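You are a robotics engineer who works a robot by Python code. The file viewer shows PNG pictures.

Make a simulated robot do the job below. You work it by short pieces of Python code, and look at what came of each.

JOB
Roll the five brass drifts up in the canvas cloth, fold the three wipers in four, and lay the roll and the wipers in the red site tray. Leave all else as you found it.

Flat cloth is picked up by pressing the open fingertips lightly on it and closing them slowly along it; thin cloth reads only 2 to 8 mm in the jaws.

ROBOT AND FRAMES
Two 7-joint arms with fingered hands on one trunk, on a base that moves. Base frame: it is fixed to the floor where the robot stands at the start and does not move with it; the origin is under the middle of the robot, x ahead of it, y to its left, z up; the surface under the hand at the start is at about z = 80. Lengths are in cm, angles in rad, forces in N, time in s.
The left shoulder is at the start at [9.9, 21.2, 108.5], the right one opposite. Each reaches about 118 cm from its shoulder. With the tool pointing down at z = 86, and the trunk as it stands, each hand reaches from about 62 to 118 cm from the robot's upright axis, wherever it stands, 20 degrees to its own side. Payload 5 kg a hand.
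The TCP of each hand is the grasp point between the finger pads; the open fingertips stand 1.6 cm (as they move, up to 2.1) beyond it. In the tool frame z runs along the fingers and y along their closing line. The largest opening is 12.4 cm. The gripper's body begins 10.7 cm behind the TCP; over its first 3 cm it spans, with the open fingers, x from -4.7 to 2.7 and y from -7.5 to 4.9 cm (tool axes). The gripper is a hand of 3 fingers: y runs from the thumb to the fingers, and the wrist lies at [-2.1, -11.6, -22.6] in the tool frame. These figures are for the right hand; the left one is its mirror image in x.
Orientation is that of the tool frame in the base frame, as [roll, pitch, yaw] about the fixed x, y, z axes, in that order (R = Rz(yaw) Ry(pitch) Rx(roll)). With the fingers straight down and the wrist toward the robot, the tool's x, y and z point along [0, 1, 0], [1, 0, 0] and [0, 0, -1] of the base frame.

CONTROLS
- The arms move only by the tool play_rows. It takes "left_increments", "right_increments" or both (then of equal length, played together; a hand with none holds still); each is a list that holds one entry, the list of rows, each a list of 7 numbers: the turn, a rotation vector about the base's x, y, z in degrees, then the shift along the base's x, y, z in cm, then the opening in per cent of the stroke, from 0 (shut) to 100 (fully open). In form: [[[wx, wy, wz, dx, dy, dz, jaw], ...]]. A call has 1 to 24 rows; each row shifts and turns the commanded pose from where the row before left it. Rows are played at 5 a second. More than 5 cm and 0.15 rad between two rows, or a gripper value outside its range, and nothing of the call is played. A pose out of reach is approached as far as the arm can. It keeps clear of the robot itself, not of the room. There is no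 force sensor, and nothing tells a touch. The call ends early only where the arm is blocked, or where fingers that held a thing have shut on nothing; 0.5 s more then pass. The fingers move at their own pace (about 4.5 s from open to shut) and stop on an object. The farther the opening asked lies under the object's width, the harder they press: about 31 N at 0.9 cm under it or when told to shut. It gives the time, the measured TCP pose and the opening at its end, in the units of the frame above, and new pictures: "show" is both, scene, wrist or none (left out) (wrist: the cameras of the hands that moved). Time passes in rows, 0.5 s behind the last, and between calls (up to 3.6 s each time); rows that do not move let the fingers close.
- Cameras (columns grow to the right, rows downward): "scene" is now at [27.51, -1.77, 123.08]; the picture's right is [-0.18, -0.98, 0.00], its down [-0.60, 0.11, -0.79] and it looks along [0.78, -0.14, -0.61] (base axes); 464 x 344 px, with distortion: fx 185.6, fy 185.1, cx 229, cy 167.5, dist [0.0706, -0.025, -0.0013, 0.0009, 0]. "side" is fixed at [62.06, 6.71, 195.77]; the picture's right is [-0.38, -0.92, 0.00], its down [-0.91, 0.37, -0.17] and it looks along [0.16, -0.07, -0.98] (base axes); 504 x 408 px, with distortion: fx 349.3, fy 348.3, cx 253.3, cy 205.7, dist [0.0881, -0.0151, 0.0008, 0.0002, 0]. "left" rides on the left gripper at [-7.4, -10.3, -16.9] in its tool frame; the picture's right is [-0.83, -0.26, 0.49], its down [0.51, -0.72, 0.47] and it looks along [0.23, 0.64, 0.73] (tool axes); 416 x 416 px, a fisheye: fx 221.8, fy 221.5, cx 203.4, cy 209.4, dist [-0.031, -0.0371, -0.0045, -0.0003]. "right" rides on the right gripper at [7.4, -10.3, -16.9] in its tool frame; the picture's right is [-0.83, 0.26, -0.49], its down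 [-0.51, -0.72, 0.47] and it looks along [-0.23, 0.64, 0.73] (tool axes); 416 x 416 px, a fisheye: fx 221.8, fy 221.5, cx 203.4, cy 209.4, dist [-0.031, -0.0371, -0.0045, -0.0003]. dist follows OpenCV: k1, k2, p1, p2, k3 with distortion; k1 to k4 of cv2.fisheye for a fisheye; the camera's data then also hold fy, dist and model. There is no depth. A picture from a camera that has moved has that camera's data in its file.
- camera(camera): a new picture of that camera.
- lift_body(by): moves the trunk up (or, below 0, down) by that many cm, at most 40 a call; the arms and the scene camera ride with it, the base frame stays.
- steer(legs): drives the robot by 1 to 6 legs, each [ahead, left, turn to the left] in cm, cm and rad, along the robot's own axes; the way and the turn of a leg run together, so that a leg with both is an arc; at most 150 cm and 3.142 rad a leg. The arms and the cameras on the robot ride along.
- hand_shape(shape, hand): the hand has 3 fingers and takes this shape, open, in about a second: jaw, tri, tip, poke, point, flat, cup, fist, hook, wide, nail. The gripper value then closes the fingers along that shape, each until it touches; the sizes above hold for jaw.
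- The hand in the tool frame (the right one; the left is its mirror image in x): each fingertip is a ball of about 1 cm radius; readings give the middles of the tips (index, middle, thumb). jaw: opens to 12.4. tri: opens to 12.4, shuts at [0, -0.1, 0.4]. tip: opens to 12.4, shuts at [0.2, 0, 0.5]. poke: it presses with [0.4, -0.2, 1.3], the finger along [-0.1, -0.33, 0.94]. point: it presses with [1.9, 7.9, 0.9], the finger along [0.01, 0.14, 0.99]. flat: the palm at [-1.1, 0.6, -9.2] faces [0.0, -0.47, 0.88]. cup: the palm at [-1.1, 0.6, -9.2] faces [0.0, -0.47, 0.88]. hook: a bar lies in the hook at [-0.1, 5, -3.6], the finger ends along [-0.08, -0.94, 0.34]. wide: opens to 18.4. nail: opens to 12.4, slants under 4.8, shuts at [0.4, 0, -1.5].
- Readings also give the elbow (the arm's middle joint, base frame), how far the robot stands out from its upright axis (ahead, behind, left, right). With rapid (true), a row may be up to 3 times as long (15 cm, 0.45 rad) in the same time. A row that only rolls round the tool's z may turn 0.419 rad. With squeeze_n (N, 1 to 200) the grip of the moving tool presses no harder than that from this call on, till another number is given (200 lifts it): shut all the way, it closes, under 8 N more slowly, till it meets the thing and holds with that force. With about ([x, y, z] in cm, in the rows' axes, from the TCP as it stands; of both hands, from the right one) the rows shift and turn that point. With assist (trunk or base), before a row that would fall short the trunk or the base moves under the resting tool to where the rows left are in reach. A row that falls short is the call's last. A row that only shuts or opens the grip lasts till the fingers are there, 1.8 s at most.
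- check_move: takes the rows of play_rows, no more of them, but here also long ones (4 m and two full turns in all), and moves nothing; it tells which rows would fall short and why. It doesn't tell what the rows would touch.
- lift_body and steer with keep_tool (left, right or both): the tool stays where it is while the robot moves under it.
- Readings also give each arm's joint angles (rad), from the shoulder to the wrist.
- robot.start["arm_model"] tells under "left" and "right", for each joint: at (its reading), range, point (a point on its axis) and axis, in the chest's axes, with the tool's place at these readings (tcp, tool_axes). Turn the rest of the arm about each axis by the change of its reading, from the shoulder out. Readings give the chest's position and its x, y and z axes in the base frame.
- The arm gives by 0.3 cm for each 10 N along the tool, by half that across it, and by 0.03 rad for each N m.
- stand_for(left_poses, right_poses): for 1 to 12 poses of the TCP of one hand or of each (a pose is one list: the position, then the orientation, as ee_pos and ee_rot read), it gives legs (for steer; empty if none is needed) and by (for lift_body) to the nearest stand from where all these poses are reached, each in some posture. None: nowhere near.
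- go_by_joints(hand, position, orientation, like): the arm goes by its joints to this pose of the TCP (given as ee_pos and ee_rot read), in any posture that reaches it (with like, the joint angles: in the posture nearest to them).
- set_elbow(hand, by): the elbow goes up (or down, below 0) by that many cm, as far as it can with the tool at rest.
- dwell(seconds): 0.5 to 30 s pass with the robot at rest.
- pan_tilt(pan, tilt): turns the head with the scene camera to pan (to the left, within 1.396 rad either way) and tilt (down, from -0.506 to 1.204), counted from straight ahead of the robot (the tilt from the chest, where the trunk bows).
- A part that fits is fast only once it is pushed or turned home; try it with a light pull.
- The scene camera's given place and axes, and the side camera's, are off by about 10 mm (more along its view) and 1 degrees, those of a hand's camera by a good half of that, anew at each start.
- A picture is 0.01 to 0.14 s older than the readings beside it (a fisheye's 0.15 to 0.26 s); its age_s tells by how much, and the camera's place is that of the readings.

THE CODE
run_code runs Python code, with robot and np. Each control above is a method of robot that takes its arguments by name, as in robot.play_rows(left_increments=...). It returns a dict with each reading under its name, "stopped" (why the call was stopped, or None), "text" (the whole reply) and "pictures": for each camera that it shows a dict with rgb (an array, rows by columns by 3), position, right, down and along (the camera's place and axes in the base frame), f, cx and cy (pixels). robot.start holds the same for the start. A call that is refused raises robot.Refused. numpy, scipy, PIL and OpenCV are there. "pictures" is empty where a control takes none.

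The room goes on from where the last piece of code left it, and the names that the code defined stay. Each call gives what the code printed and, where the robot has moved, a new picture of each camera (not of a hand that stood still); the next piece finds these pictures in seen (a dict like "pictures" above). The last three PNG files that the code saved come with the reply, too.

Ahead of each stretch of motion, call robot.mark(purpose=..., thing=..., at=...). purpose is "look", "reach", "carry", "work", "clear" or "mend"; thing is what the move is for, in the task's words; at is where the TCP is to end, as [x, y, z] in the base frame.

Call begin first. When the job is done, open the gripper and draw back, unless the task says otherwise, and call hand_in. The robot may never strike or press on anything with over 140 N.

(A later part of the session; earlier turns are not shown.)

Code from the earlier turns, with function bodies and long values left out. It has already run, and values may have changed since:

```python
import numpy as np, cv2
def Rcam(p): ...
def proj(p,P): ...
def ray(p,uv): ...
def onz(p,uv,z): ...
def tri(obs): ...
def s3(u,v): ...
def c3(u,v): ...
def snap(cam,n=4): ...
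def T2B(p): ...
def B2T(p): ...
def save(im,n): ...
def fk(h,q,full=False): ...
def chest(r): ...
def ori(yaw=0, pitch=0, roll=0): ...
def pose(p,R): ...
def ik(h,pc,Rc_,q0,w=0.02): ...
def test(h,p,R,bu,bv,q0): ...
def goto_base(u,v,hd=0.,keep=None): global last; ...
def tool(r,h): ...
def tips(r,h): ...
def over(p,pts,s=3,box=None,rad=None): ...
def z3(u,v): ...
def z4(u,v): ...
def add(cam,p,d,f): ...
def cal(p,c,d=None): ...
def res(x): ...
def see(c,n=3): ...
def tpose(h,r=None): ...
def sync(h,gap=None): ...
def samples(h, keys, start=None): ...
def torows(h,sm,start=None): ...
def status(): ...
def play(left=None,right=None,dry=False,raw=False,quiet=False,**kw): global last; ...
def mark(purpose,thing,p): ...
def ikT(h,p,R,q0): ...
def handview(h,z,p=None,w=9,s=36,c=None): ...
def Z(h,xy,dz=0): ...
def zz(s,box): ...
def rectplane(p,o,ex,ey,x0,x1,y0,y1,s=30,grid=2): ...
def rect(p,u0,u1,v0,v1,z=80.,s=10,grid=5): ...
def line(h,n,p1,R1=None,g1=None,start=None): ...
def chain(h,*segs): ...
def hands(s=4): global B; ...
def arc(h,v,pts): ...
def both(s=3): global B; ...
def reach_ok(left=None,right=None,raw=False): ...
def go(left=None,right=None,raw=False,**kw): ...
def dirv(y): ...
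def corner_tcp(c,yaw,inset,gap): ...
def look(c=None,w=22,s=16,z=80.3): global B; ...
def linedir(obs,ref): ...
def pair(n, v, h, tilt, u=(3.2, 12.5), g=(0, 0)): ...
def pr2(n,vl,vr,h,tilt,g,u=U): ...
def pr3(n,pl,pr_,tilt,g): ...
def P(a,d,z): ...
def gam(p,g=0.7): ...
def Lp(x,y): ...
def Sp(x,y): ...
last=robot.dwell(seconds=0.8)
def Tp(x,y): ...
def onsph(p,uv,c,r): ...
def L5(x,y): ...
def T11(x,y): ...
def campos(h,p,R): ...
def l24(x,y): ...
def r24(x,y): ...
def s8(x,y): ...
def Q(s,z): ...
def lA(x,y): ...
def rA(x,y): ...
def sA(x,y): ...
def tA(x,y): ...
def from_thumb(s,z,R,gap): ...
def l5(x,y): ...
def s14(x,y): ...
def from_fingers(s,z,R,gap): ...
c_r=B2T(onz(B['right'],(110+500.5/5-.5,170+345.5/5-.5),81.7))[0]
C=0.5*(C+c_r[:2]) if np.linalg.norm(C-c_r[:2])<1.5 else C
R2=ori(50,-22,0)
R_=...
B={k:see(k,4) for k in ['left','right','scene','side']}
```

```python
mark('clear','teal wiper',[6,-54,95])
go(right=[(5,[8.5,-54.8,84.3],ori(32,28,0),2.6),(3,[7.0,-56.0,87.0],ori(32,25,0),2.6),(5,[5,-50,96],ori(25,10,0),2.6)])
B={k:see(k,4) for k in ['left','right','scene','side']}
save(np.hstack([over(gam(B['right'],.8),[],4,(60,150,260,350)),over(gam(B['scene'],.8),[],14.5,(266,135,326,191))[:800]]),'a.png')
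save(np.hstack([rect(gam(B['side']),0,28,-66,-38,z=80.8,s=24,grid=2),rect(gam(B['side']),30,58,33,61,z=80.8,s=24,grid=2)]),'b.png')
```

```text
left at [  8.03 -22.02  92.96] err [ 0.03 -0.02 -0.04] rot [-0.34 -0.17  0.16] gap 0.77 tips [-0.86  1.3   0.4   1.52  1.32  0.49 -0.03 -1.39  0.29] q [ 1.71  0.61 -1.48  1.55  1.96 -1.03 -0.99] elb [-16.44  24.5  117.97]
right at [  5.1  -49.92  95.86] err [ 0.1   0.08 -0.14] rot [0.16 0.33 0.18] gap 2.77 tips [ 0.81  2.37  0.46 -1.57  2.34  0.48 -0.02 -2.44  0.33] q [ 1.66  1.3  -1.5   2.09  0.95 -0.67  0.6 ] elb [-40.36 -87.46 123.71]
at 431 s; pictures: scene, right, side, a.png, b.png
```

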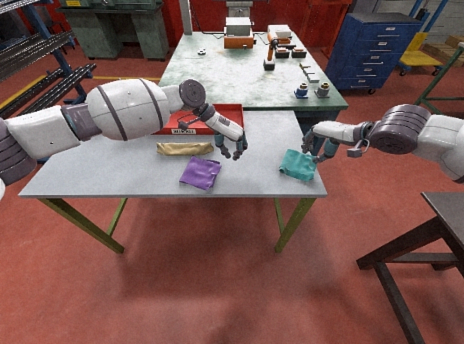

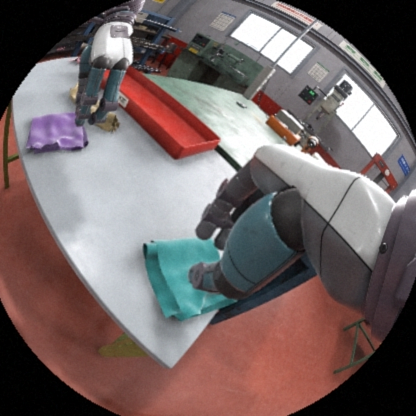

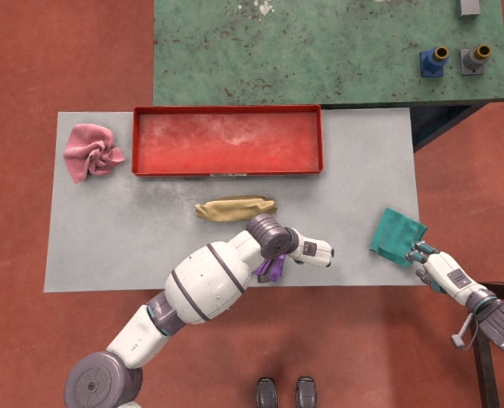

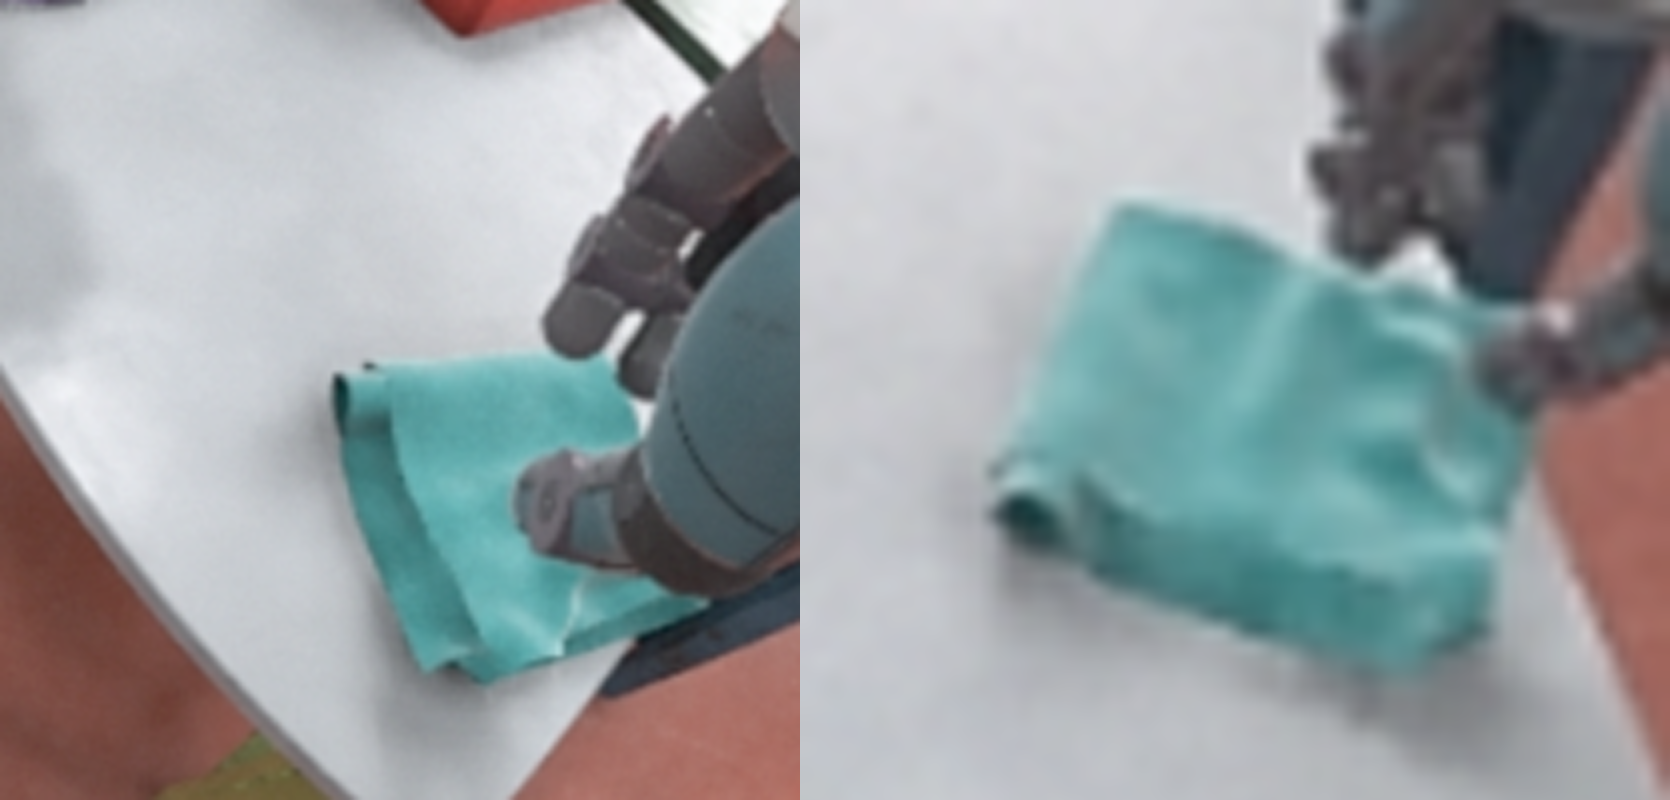

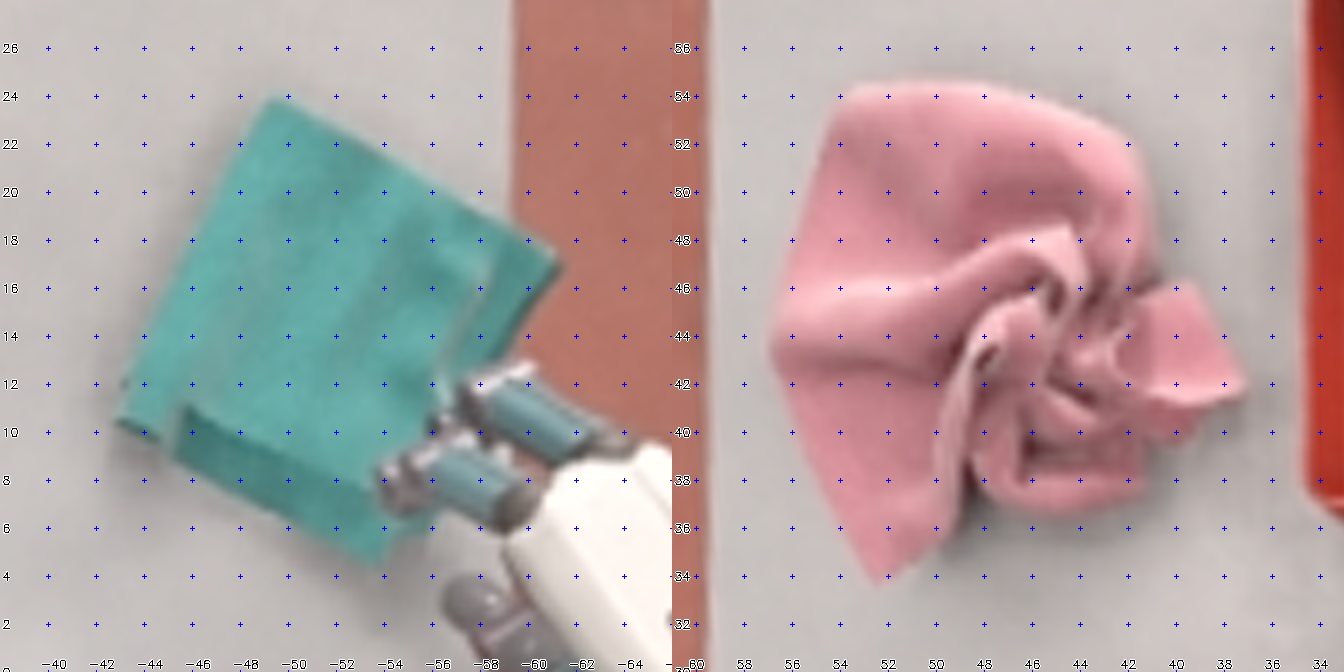

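```python
mark('reach','pink wiper',[35.5,51.8,88])
goto_base(-62,35)
sync('left',0.6);sync('right',2.6)
print(last['stopped'],last['robot x, y, heading'],B2T([*last['robot x, y, heading'][:2],0]));status()
go(left=[(13,[34.5,52,88],ori(-13,1.3,0),4.2)],right=[(13,[8,18,97],ori(5,-5,30),3.0)])
B={k:see(k,4) for k in ['left','right','side','scene']}
a=handview('left',80.0,B['left'],w=11,s=34,c=[39,50])
save(np.hstack([over(B['left'],[],3.3,(120,110,347,337))[:a.shape[0]],a]),'a.png')
```

```text
None [14.22, 69.98, -0.379] [-61.57  35.94   0.  ]
left at [ 8.29 34.28 92.99] err [0. 0. 0.] rot [0. 0. 0.] gap 0.77 tips [-0.86  1.3   0.4   1.52  1.32  0.49 -0.03 -1.39  0.29] q [ 1.71  0.61 -1.48  1.55  1.96 -1.03 -0.99] elb [-15.58  81.09 118.11]
right at [ 5.06  6.39 95.86] err [0. 0. 0.] rot [0. 0. 0.] gap 2.77 tips [ 0.81  2.37  0.46 -1.57  2.34  0.48 -0.02 -2.44  0.33] q [ 1.66  1.3  -1.5   2.09  0.95 -0.67  0.6 ] elb [-40.87 -30.57 123.68]
left at [34.5  52.02 88.03] err [-0.    0.02  0.03] rot [ 0.05 -0.3  -0.09] gap 4.22 tips [-0.88  3.09  0.49  1.5   3.16  0.49 -0.02 -3.2   0.42] q [ 1.81  0.56 -1.7   1.16  1.15 -0.72  0.61] elb [-13.71  79.05 121.29]
right at [ 8.02 18.05 97.07] err [0.02 0.05 0.07] rot [-0.24 -0.25  0.17] gap 2.99 tips [ 0.81  2.49  0.45 -1.58  2.34  0.45  0.   -2.5   0.31] q [ 1.64  1.1  -1.42  1.94  1.3  -0.74  0.93] elb [-32.52 -26.44 120.82]
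at 440 s; pictures: scene, right, left, side, a.png
```

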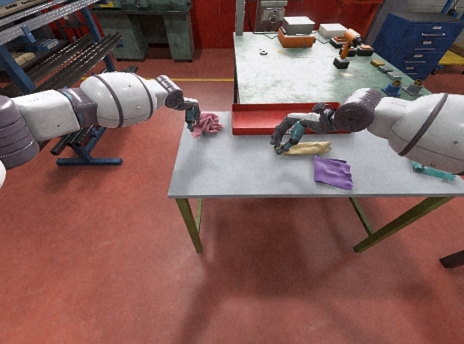

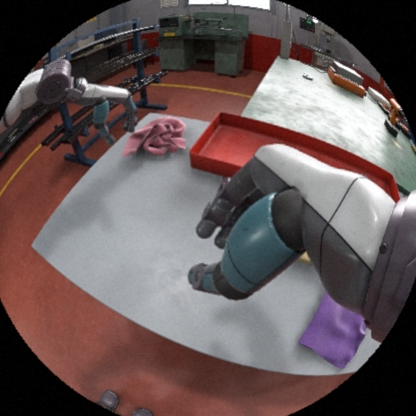

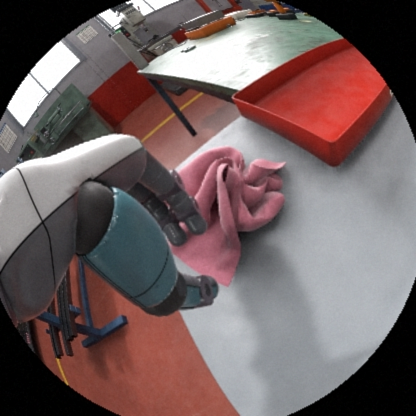

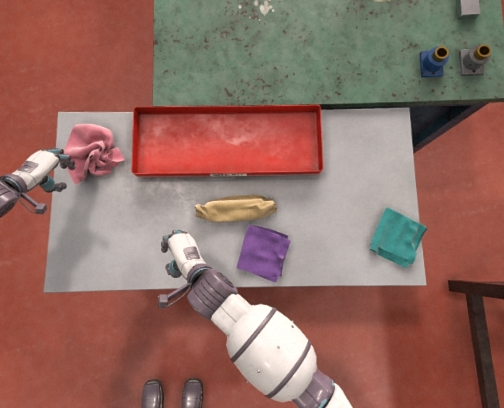

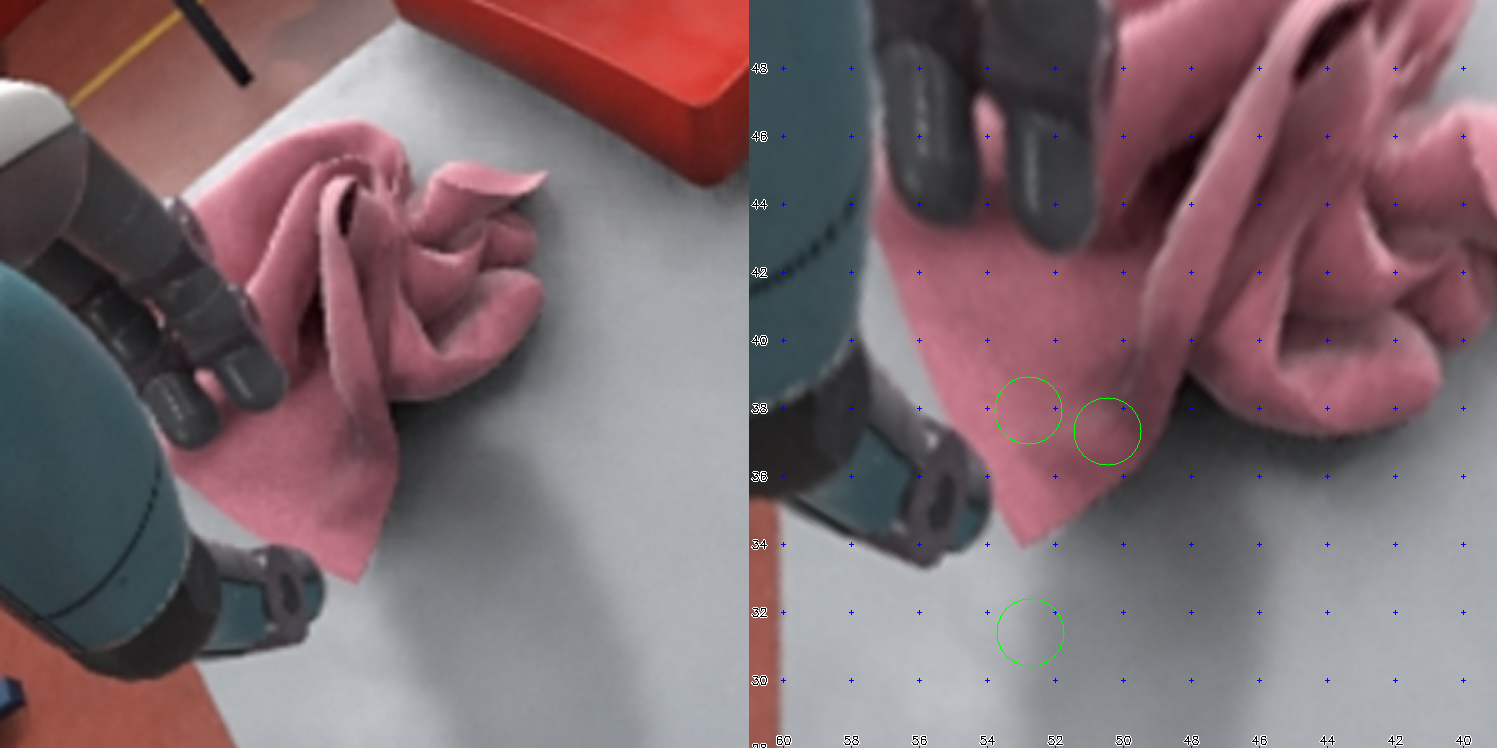

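```python
RL=ori(-5,1.3,0)
p=np.r_[np.array([33.9,52.8])+dirv(-5)[:2]*(0.5+3.2),81.5]
mark('reach','pink wiper',p)
go(left=[(4,p+[0,0,2.3],RL,4.2),(3,p,RL,4.2)])
hands()
```

```text
left at [37.53 52.56 81.98] err [-0.05  0.08  0.48] rot [ 0.03  0.29 -0.18] gap 4.27 tips [-0.88  3.09  0.49  1.5   3.16  0.49  0.03 -3.1   0.37] q [ 1.74  0.44 -1.7   0.94  1.11 -0.69  0.69] elb [-12.23  73.94 117.81]
right at [ 7.96 18.   97.03] err [-0.04 -0.    0.03] rot [-0.35 -0.31  0.03] gap 2.99 tips [ 0.81  2.49  0.45 -1.58  2.34  0.45  0.   -2.5   0.31] q [ 1.64  1.1  -1.43  1.94  1.3  -0.74  0.93] elb [-32.55 -26.34 120.9 ]
at 442 s; pictures: scene, left, side, a.png
```

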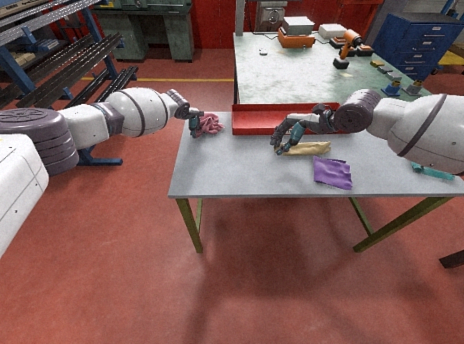

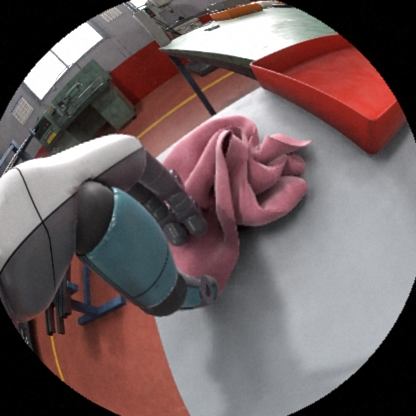

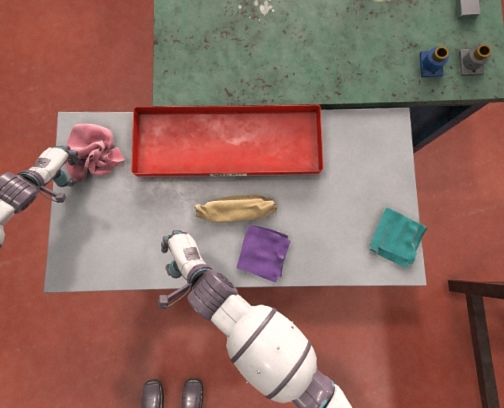

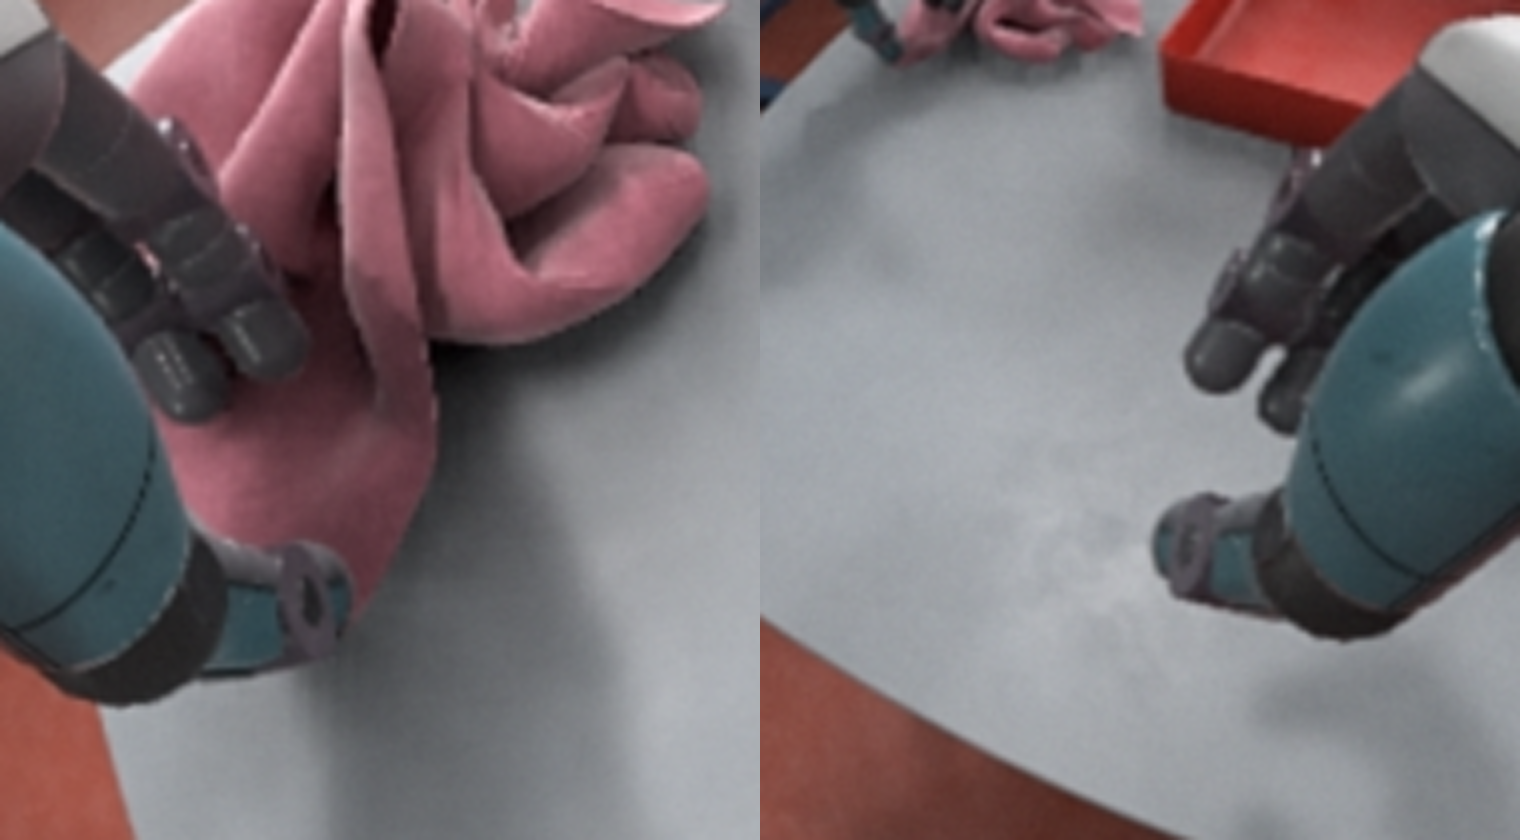

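```python
go(left=chain('left',(9,p+[0,0,-0.12],RL,0.0),(3,None,None,0)),raw=True,squeeze_n=200)
mark('work','pink wiper',[17,44,116])
try:
    go(left=[(4,p+[-0.8,0,2.8],RL,0),(5,[32,51,92],RL,0),(14,[17,44,116],ori(0,10,0),0)])
except RuntimeError: pass
B={k:see(k,4) for k in ['right','left','scene','side']}
save(np.hstack([over(gam(B['left']),[],2.2,(60,60,416,416)),over(gam(B['right']),[],3.0,(15,0,276,261))[:783]]),'a.png')
save(np.hstack([over(gam(B['scene']),[],6,(130,50,280,200)),over(gam(B['side']),[],7.5,(0,160,120,280))]),'b.png')
```

```text
left at [37.6  52.47 81.87] err [ 0.01 -0.    0.49] rot [-0.14 -0.27 -0.18] gap 0.66 tips [-0.79  1.39  0.43  1.45  1.02  0.42 -0.18 -0.62  0.11] q [ 1.74  0.44 -1.7   0.95  1.09 -0.68  0.7 ] elb [-12.29  74.02 117.71]
right at [ 7.95 18.01 97.07] err [-0.05  0.01  0.07] rot [-0.35 -0.31  0.03] gap 2.99 tips [ 0.81  2.49  0.45 -1.58  2.34  0.45  0.   -2.5   0.31] q [ 1.64  1.1  -1.43  1.94  1.3  -0.74  0.93] elb [-32.55 -26.34 120.9 ]
left at [ 17.01  44.   116.04] err [0.01 0.   0.04] rot [ 0.11 -0.06 -0.14] gap 0.48 tips [-1.22  1.28  0.5   1.55  1.12  0.4  -0.33 -0.58  0.25] q [ 2.15  0.72 -1.63  1.91  0.94 -1.3   1.29] elb [-17.95  85.85 135.19]
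right at [ 8.01 18.02 96.94] err [ 0.01  0.02 -0.06] rot [-0.36 -0.17  0.17] gap 2.99 tips [ 0.81  2.49  0.45 -1.58  2.34  0.45  0.   -2.5   0.31] q [ 1.64  1.1  -1.43  1.94  1.3  -0.74  0.93] elb [-32.5  -26.43 120.8 ]
at 454 s; pictures: scene, left, side, a.png, b.png
```

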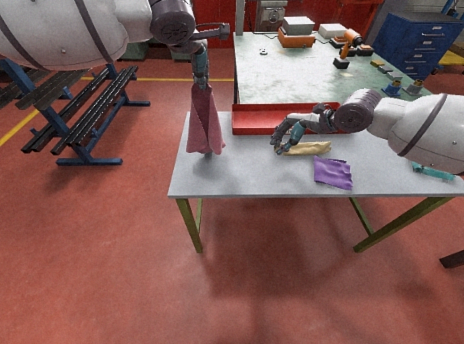

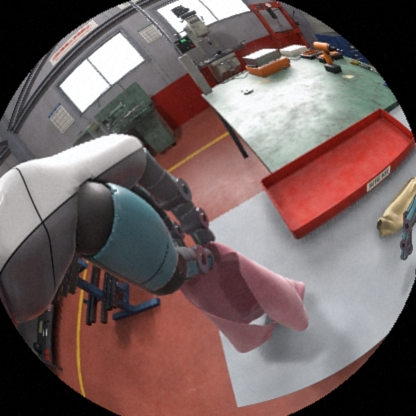

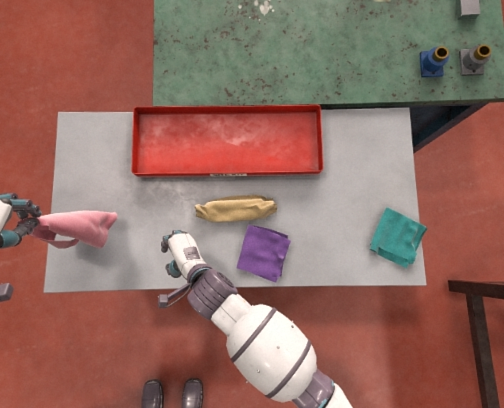

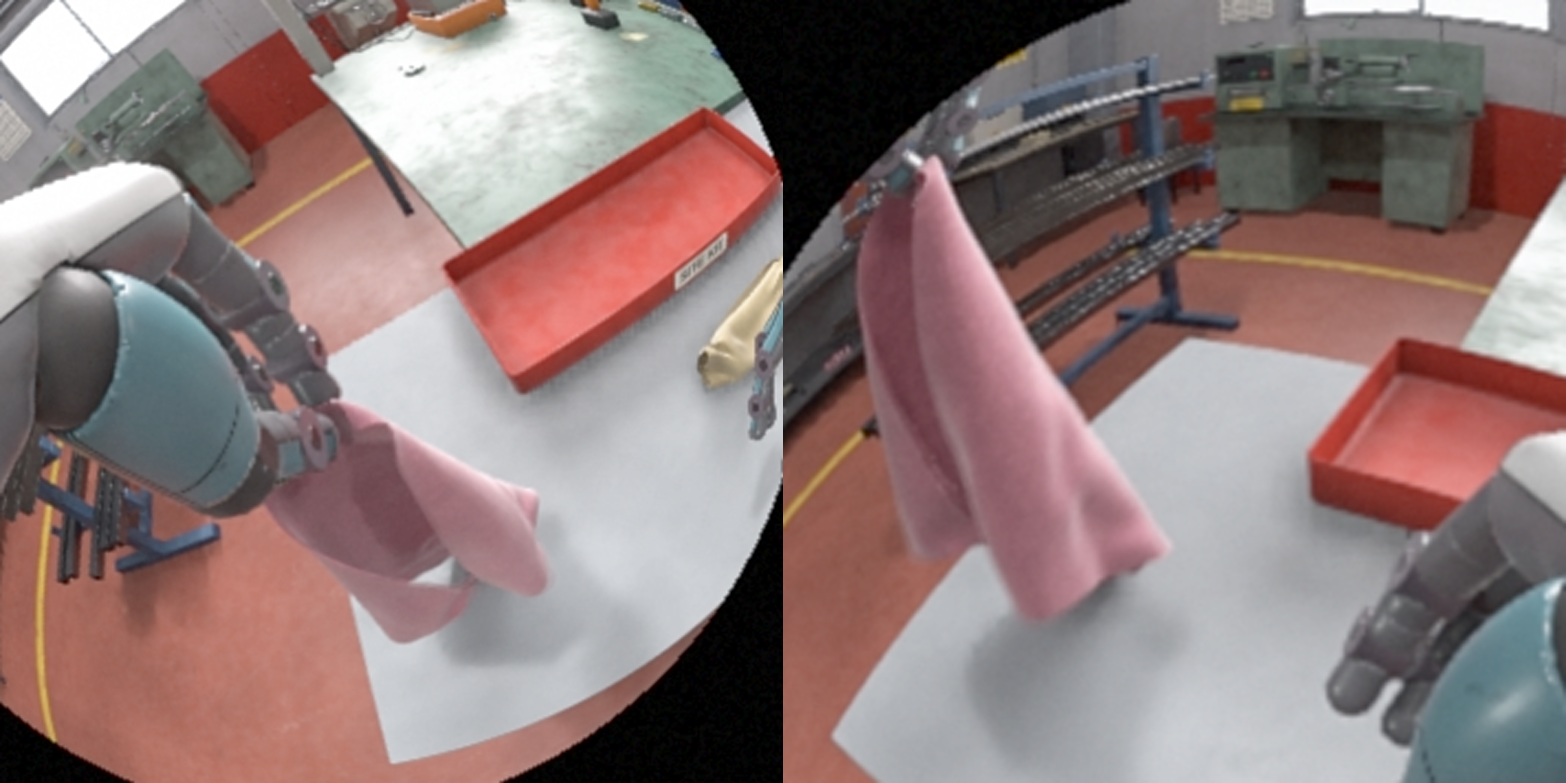

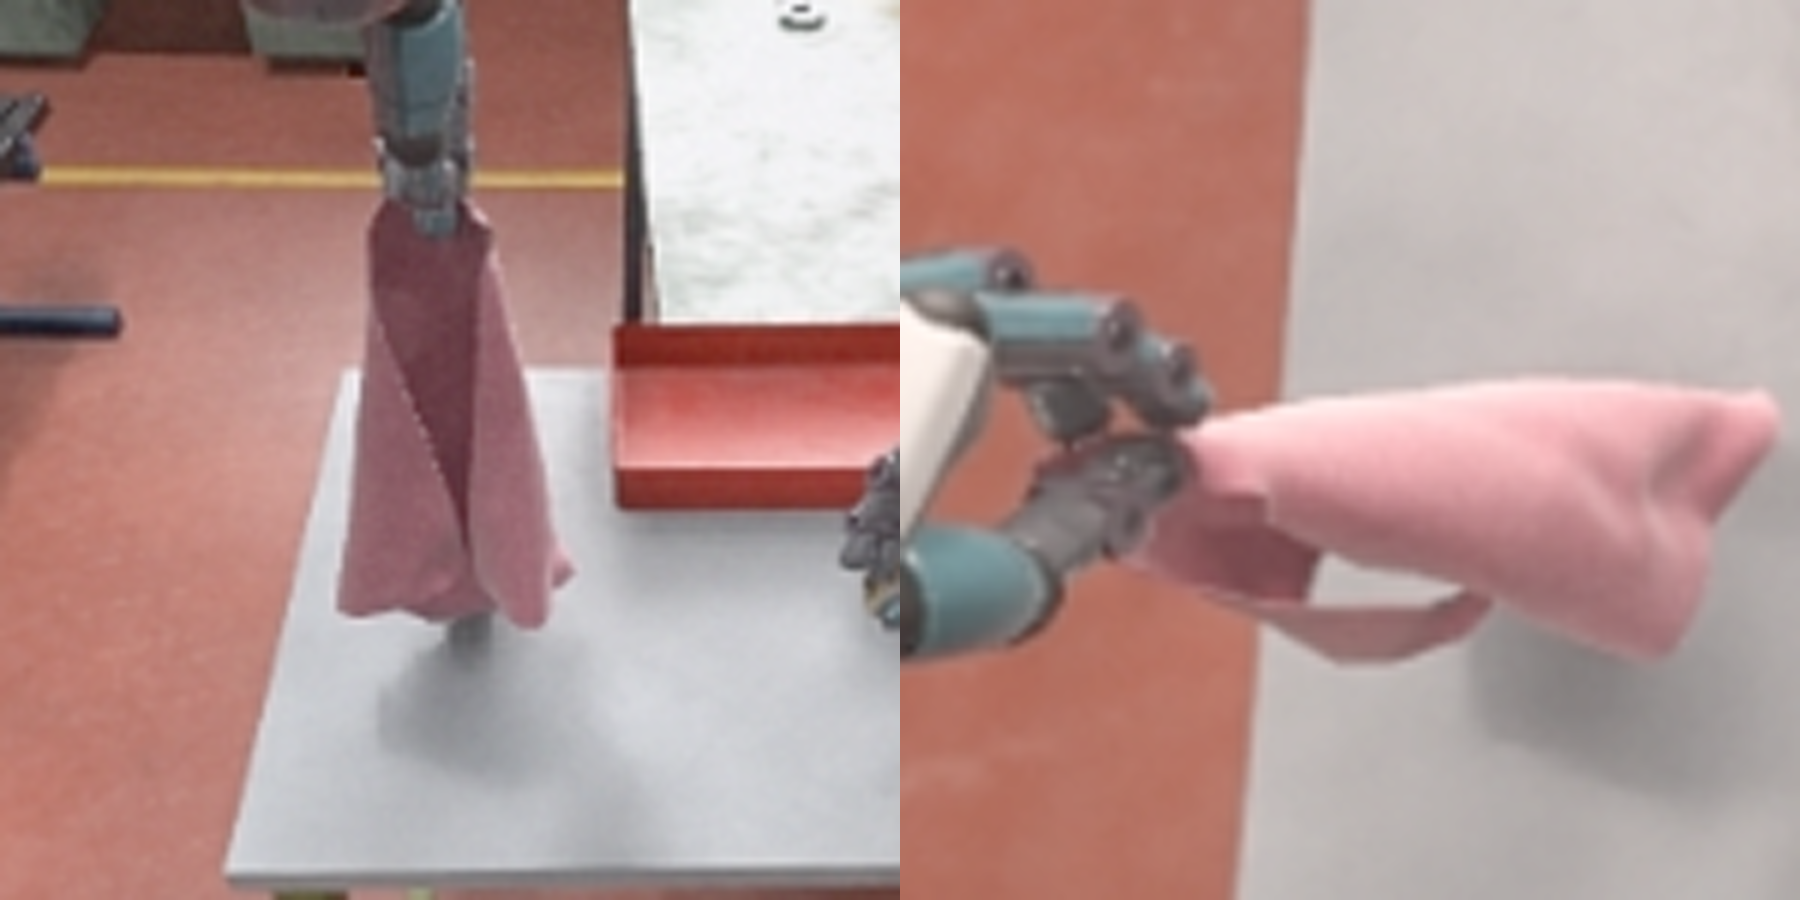

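```python
B={k:see(k,8) for k in ['right','left','scene','side']}
save(np.hstack([over(gam(B['left'],.9),[],7,(200,245,320,365)),over(gam(B['right'],.9),[],7,(35,105,155,225))]),'a.png')
save(np.hstack([over(gam(B['scene'],.9),[],14,(178,105,238,165)),over(gam(B['side'],.9),[],12,(52,195,122,265))]),'b.png')
```

```text
at 454 s; pictures: a.png, b.png
```

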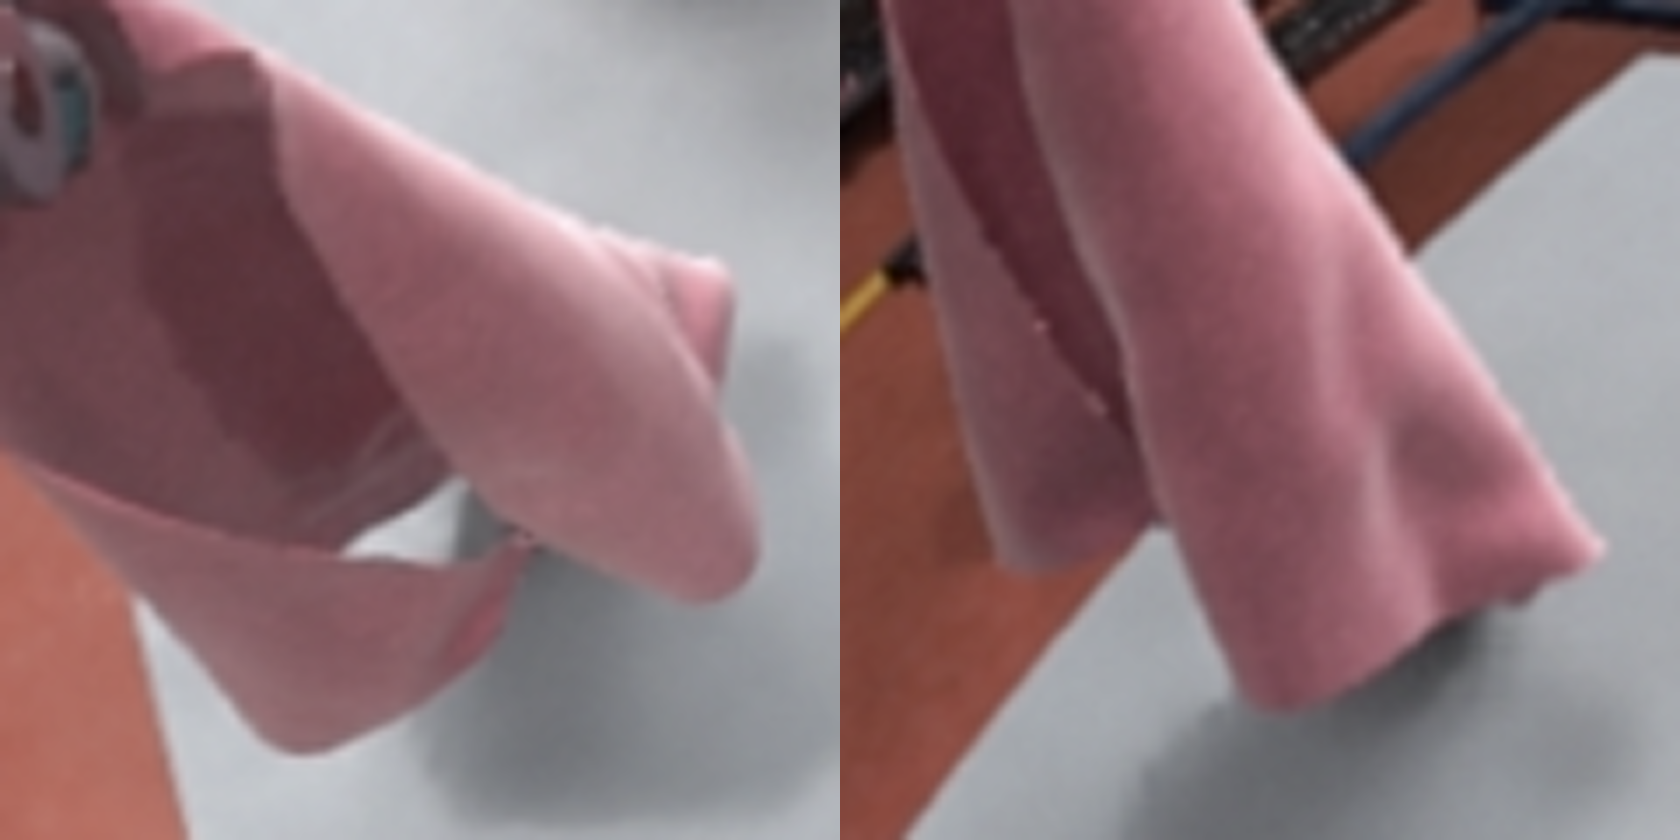

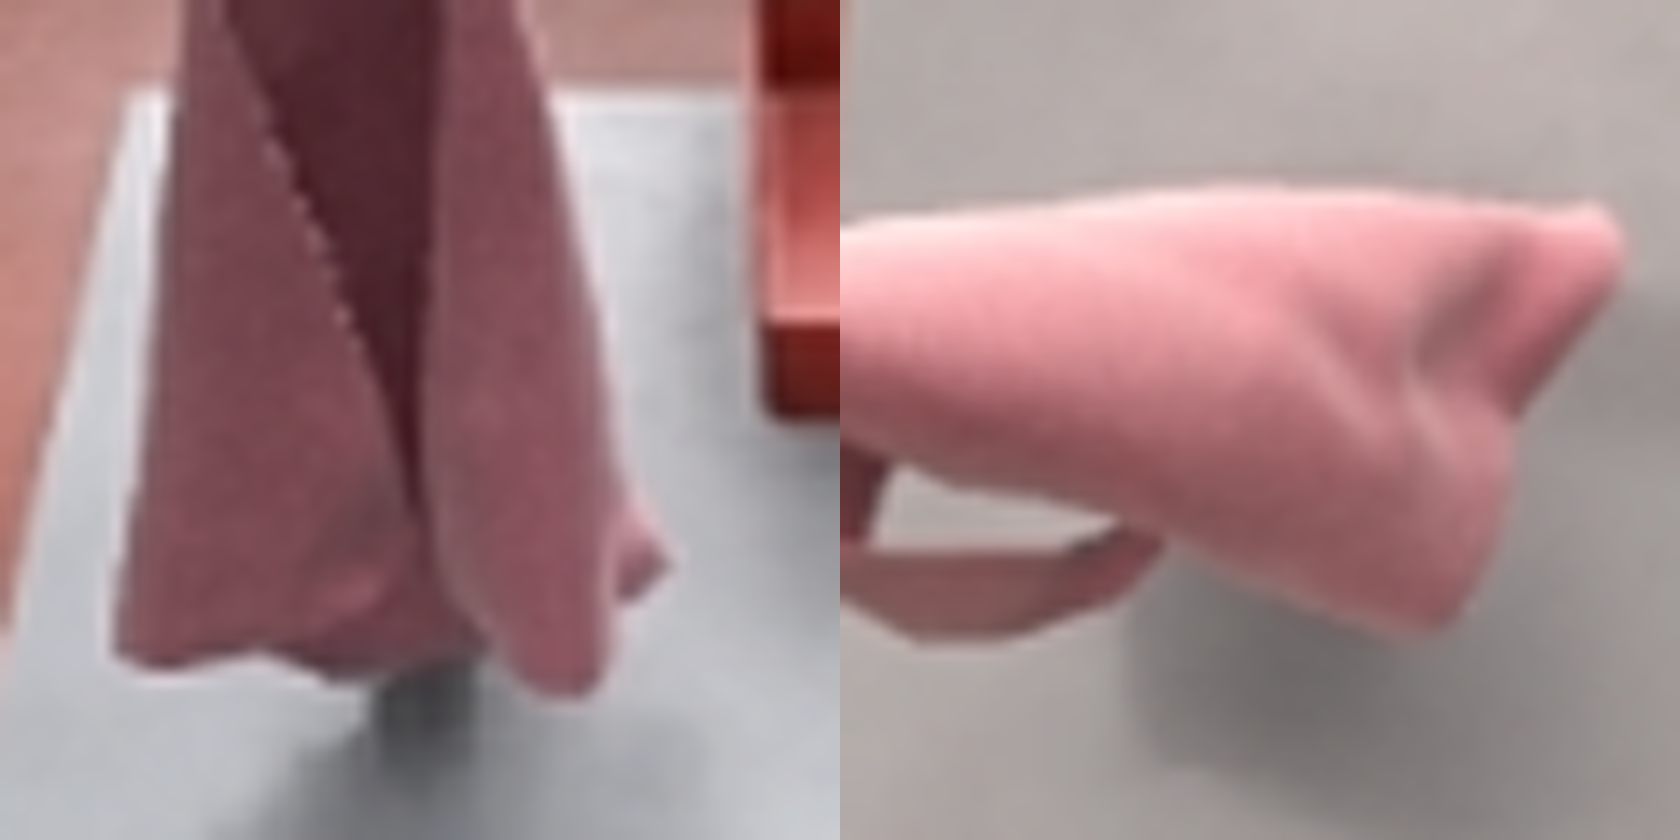

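```python
mark('work','pink wiper',[16,44,120])
for R in [ori(-45,0,-45),ori(-90,0,-35),ori(-90,0,0)]: print(reach_ok(left=[(20,[16,44,120],R,0)]))
go(left=[(10,[16,44,120],ori(-25,5,-50),0),(3,None,None,0)])
def pinkview():
    global B
    B={k:see(k,5) for k in ['right','left','scene','side']}
    save(np.hstack([over(gam(B['left'],.9),[],3.6,(166,166,416,416)),over(gam(B['right'],.9),[],4.5,(10,40,180,240))]),'a.png')
    save(np.hstack([over(gam(B['scene'],.8),[],8,(165,65,260,175)),over(gam(B['side'],.9),[],8,(15,175,135,285))]),'b.png')
last=robot.dwell(seconds=0.8)
pinkview()
```

```text
True
True
True
left at [ 15.99  44.01 120.08] err [-0.01  0.01  0.08] rot [0.14 0.08 0.29] gap 0.4 tips [-1.22  1.28  0.5   1.64  0.49  0.13 -0.49 -0.67  0.08] q [ 1.81  0.9  -1.26  1.65  1.99 -0.79  0.48] elb [-23.48  92.29 124.39]
right at [ 8.   18.03 97.01] err [0.   0.03 0.01] rot [-0.36 -0.27  0.05] gap 2.99 tips [ 0.81  2.49  0.45 -1.58  2.34  0.45  0.   -2.5   0.31] q [ 1.64  1.1  -1.43  1.94  1.3  -0.74  0.93] elb [-32.55 -26.34 120.89]
at 461 s; pictures: scene, left, side, a.png, b.png
```

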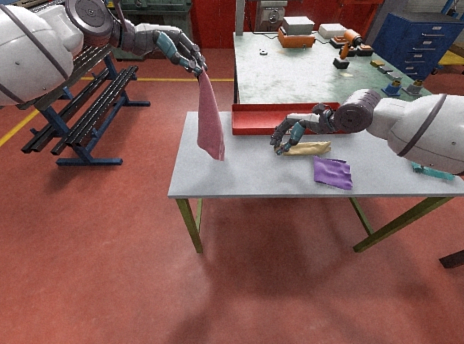

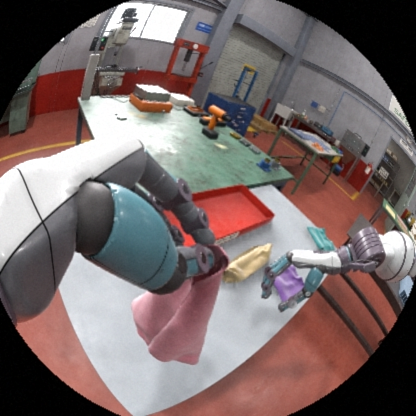

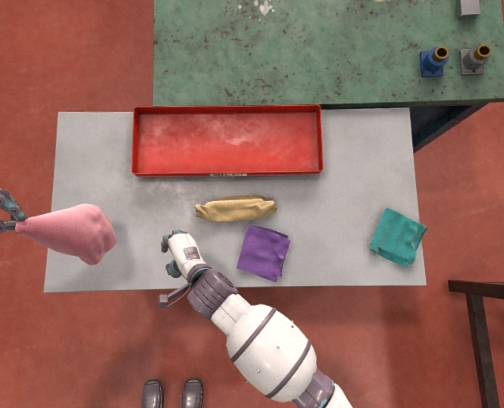

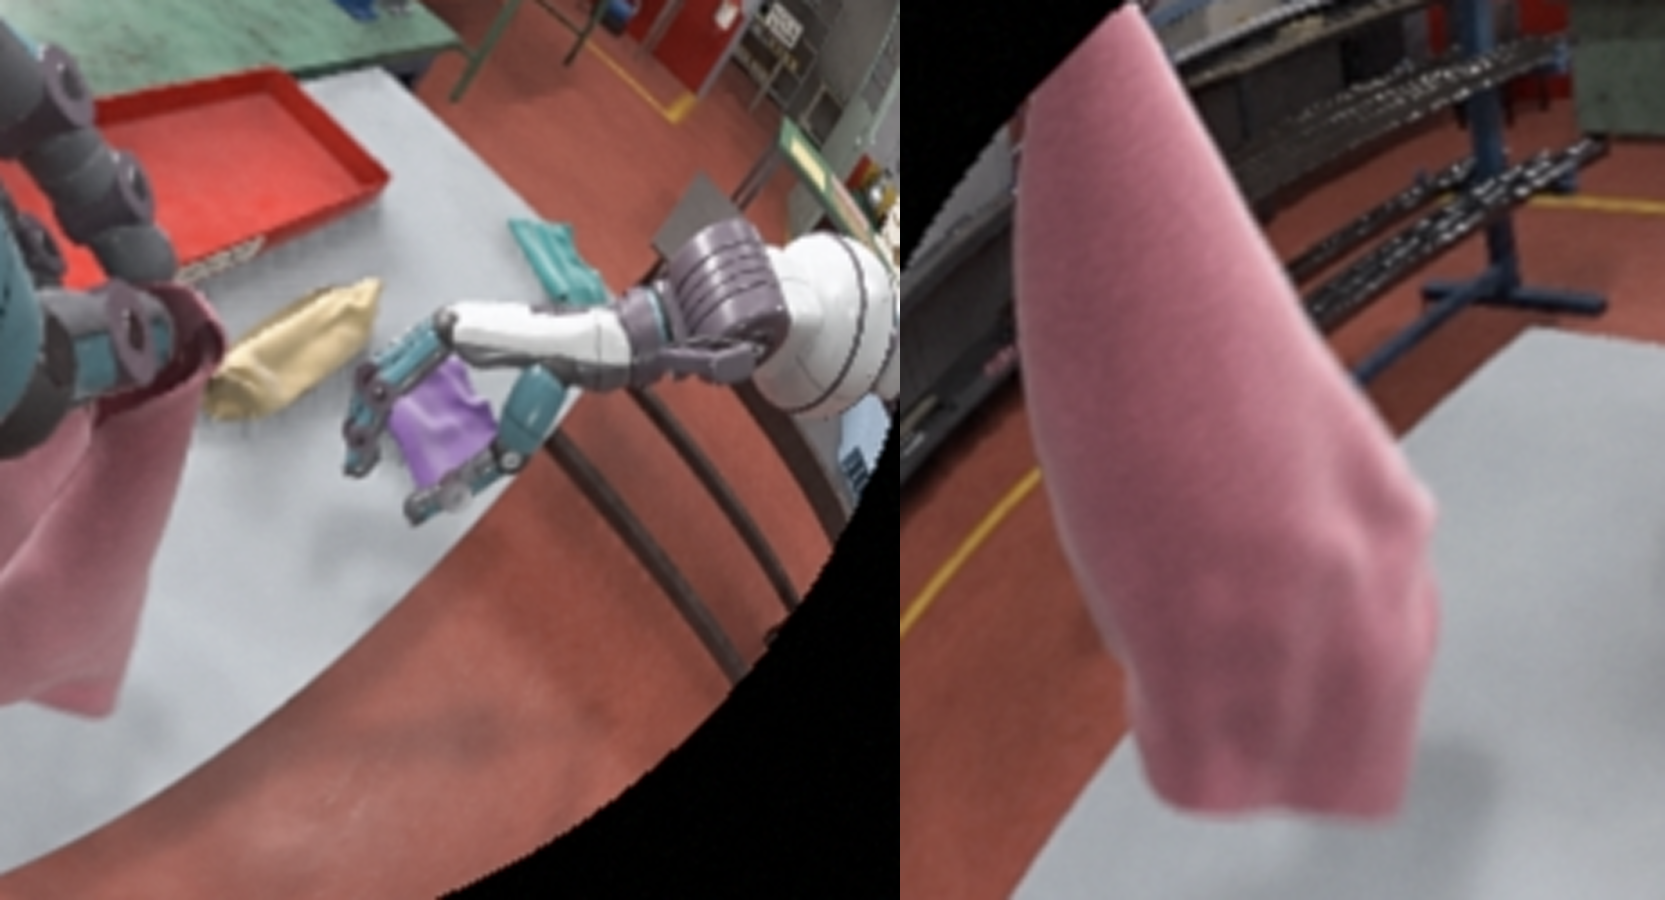

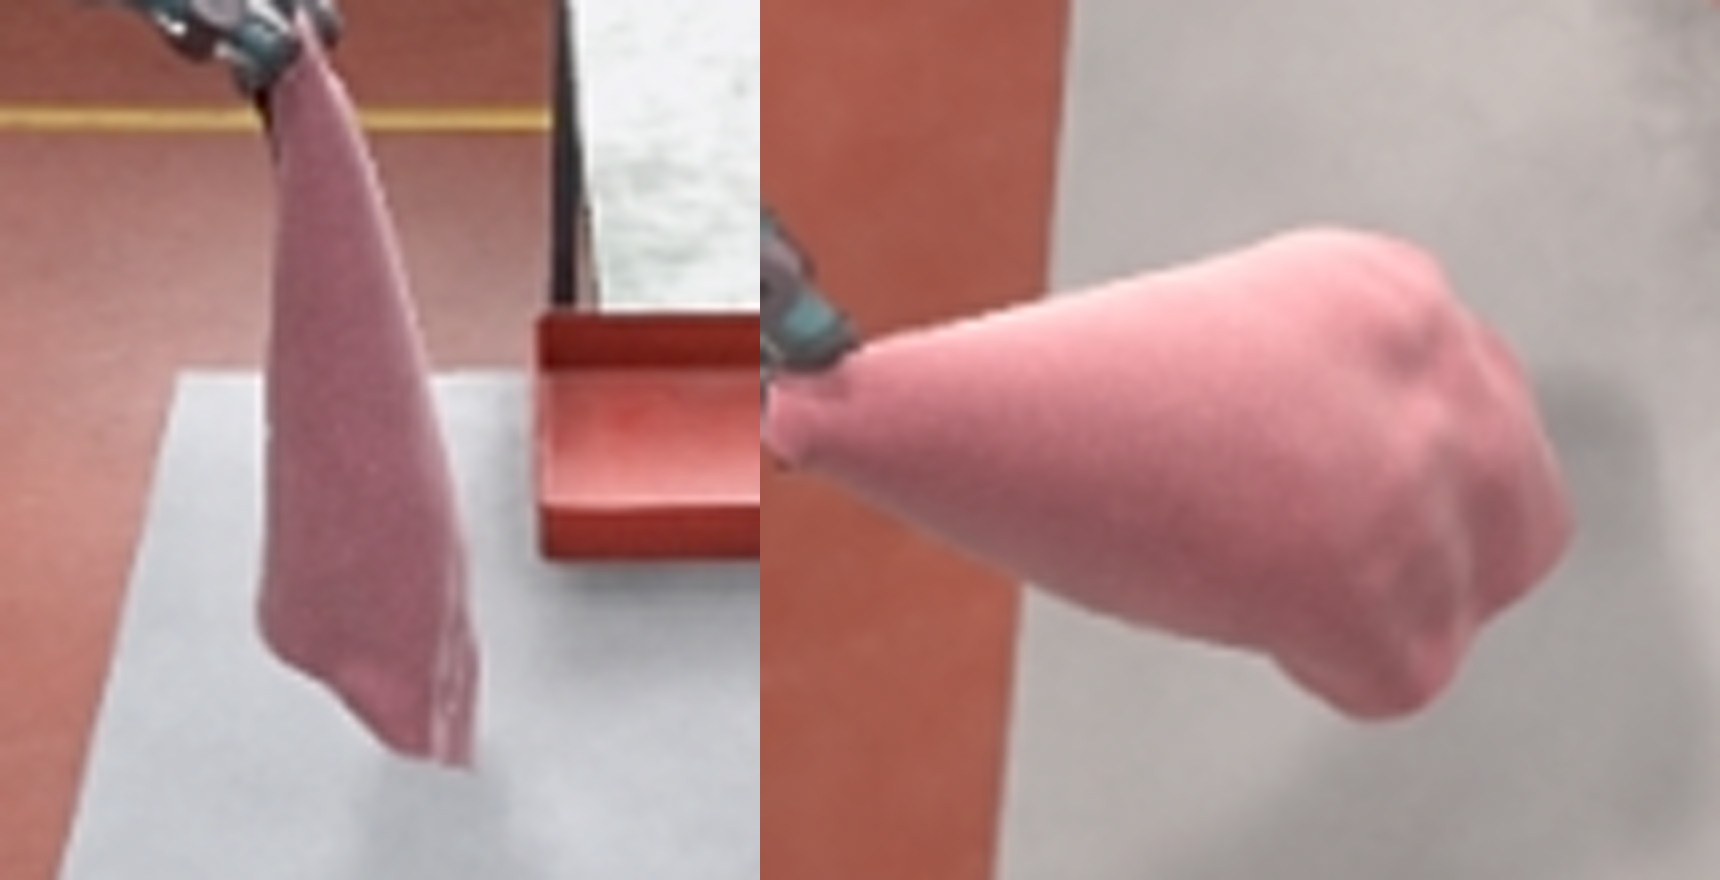

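```python
save(over(gam(B['left'],.9),[],7,(115,235,245,375)),'a.png')
```

```text
at 461 s; pictures: a.png
```

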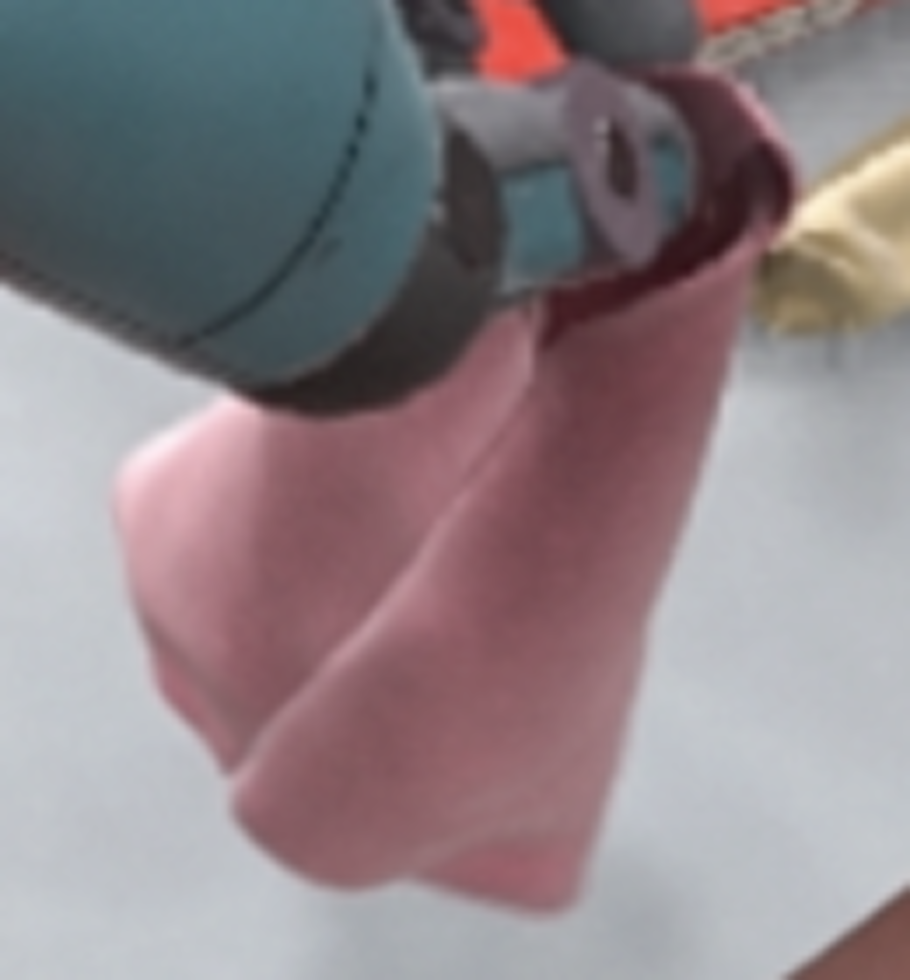

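```python
for R,n in [(ori(0,-45,0),'0,-45'),(ori(0,-35,-15),'0,-35,-15'),(ori(-30,-45,-15),'-30,-45,-15'),(ori(-45,-50,0),'-45,-50')]:
    print(n,reach_ok(left=[(20,[18,44,117],R,0)]))
```

```text
0,-45 True
0,-35,-15 True
-30,-45,-15 True
-45,-50 True
at 461 s; pictures: scene, side
```

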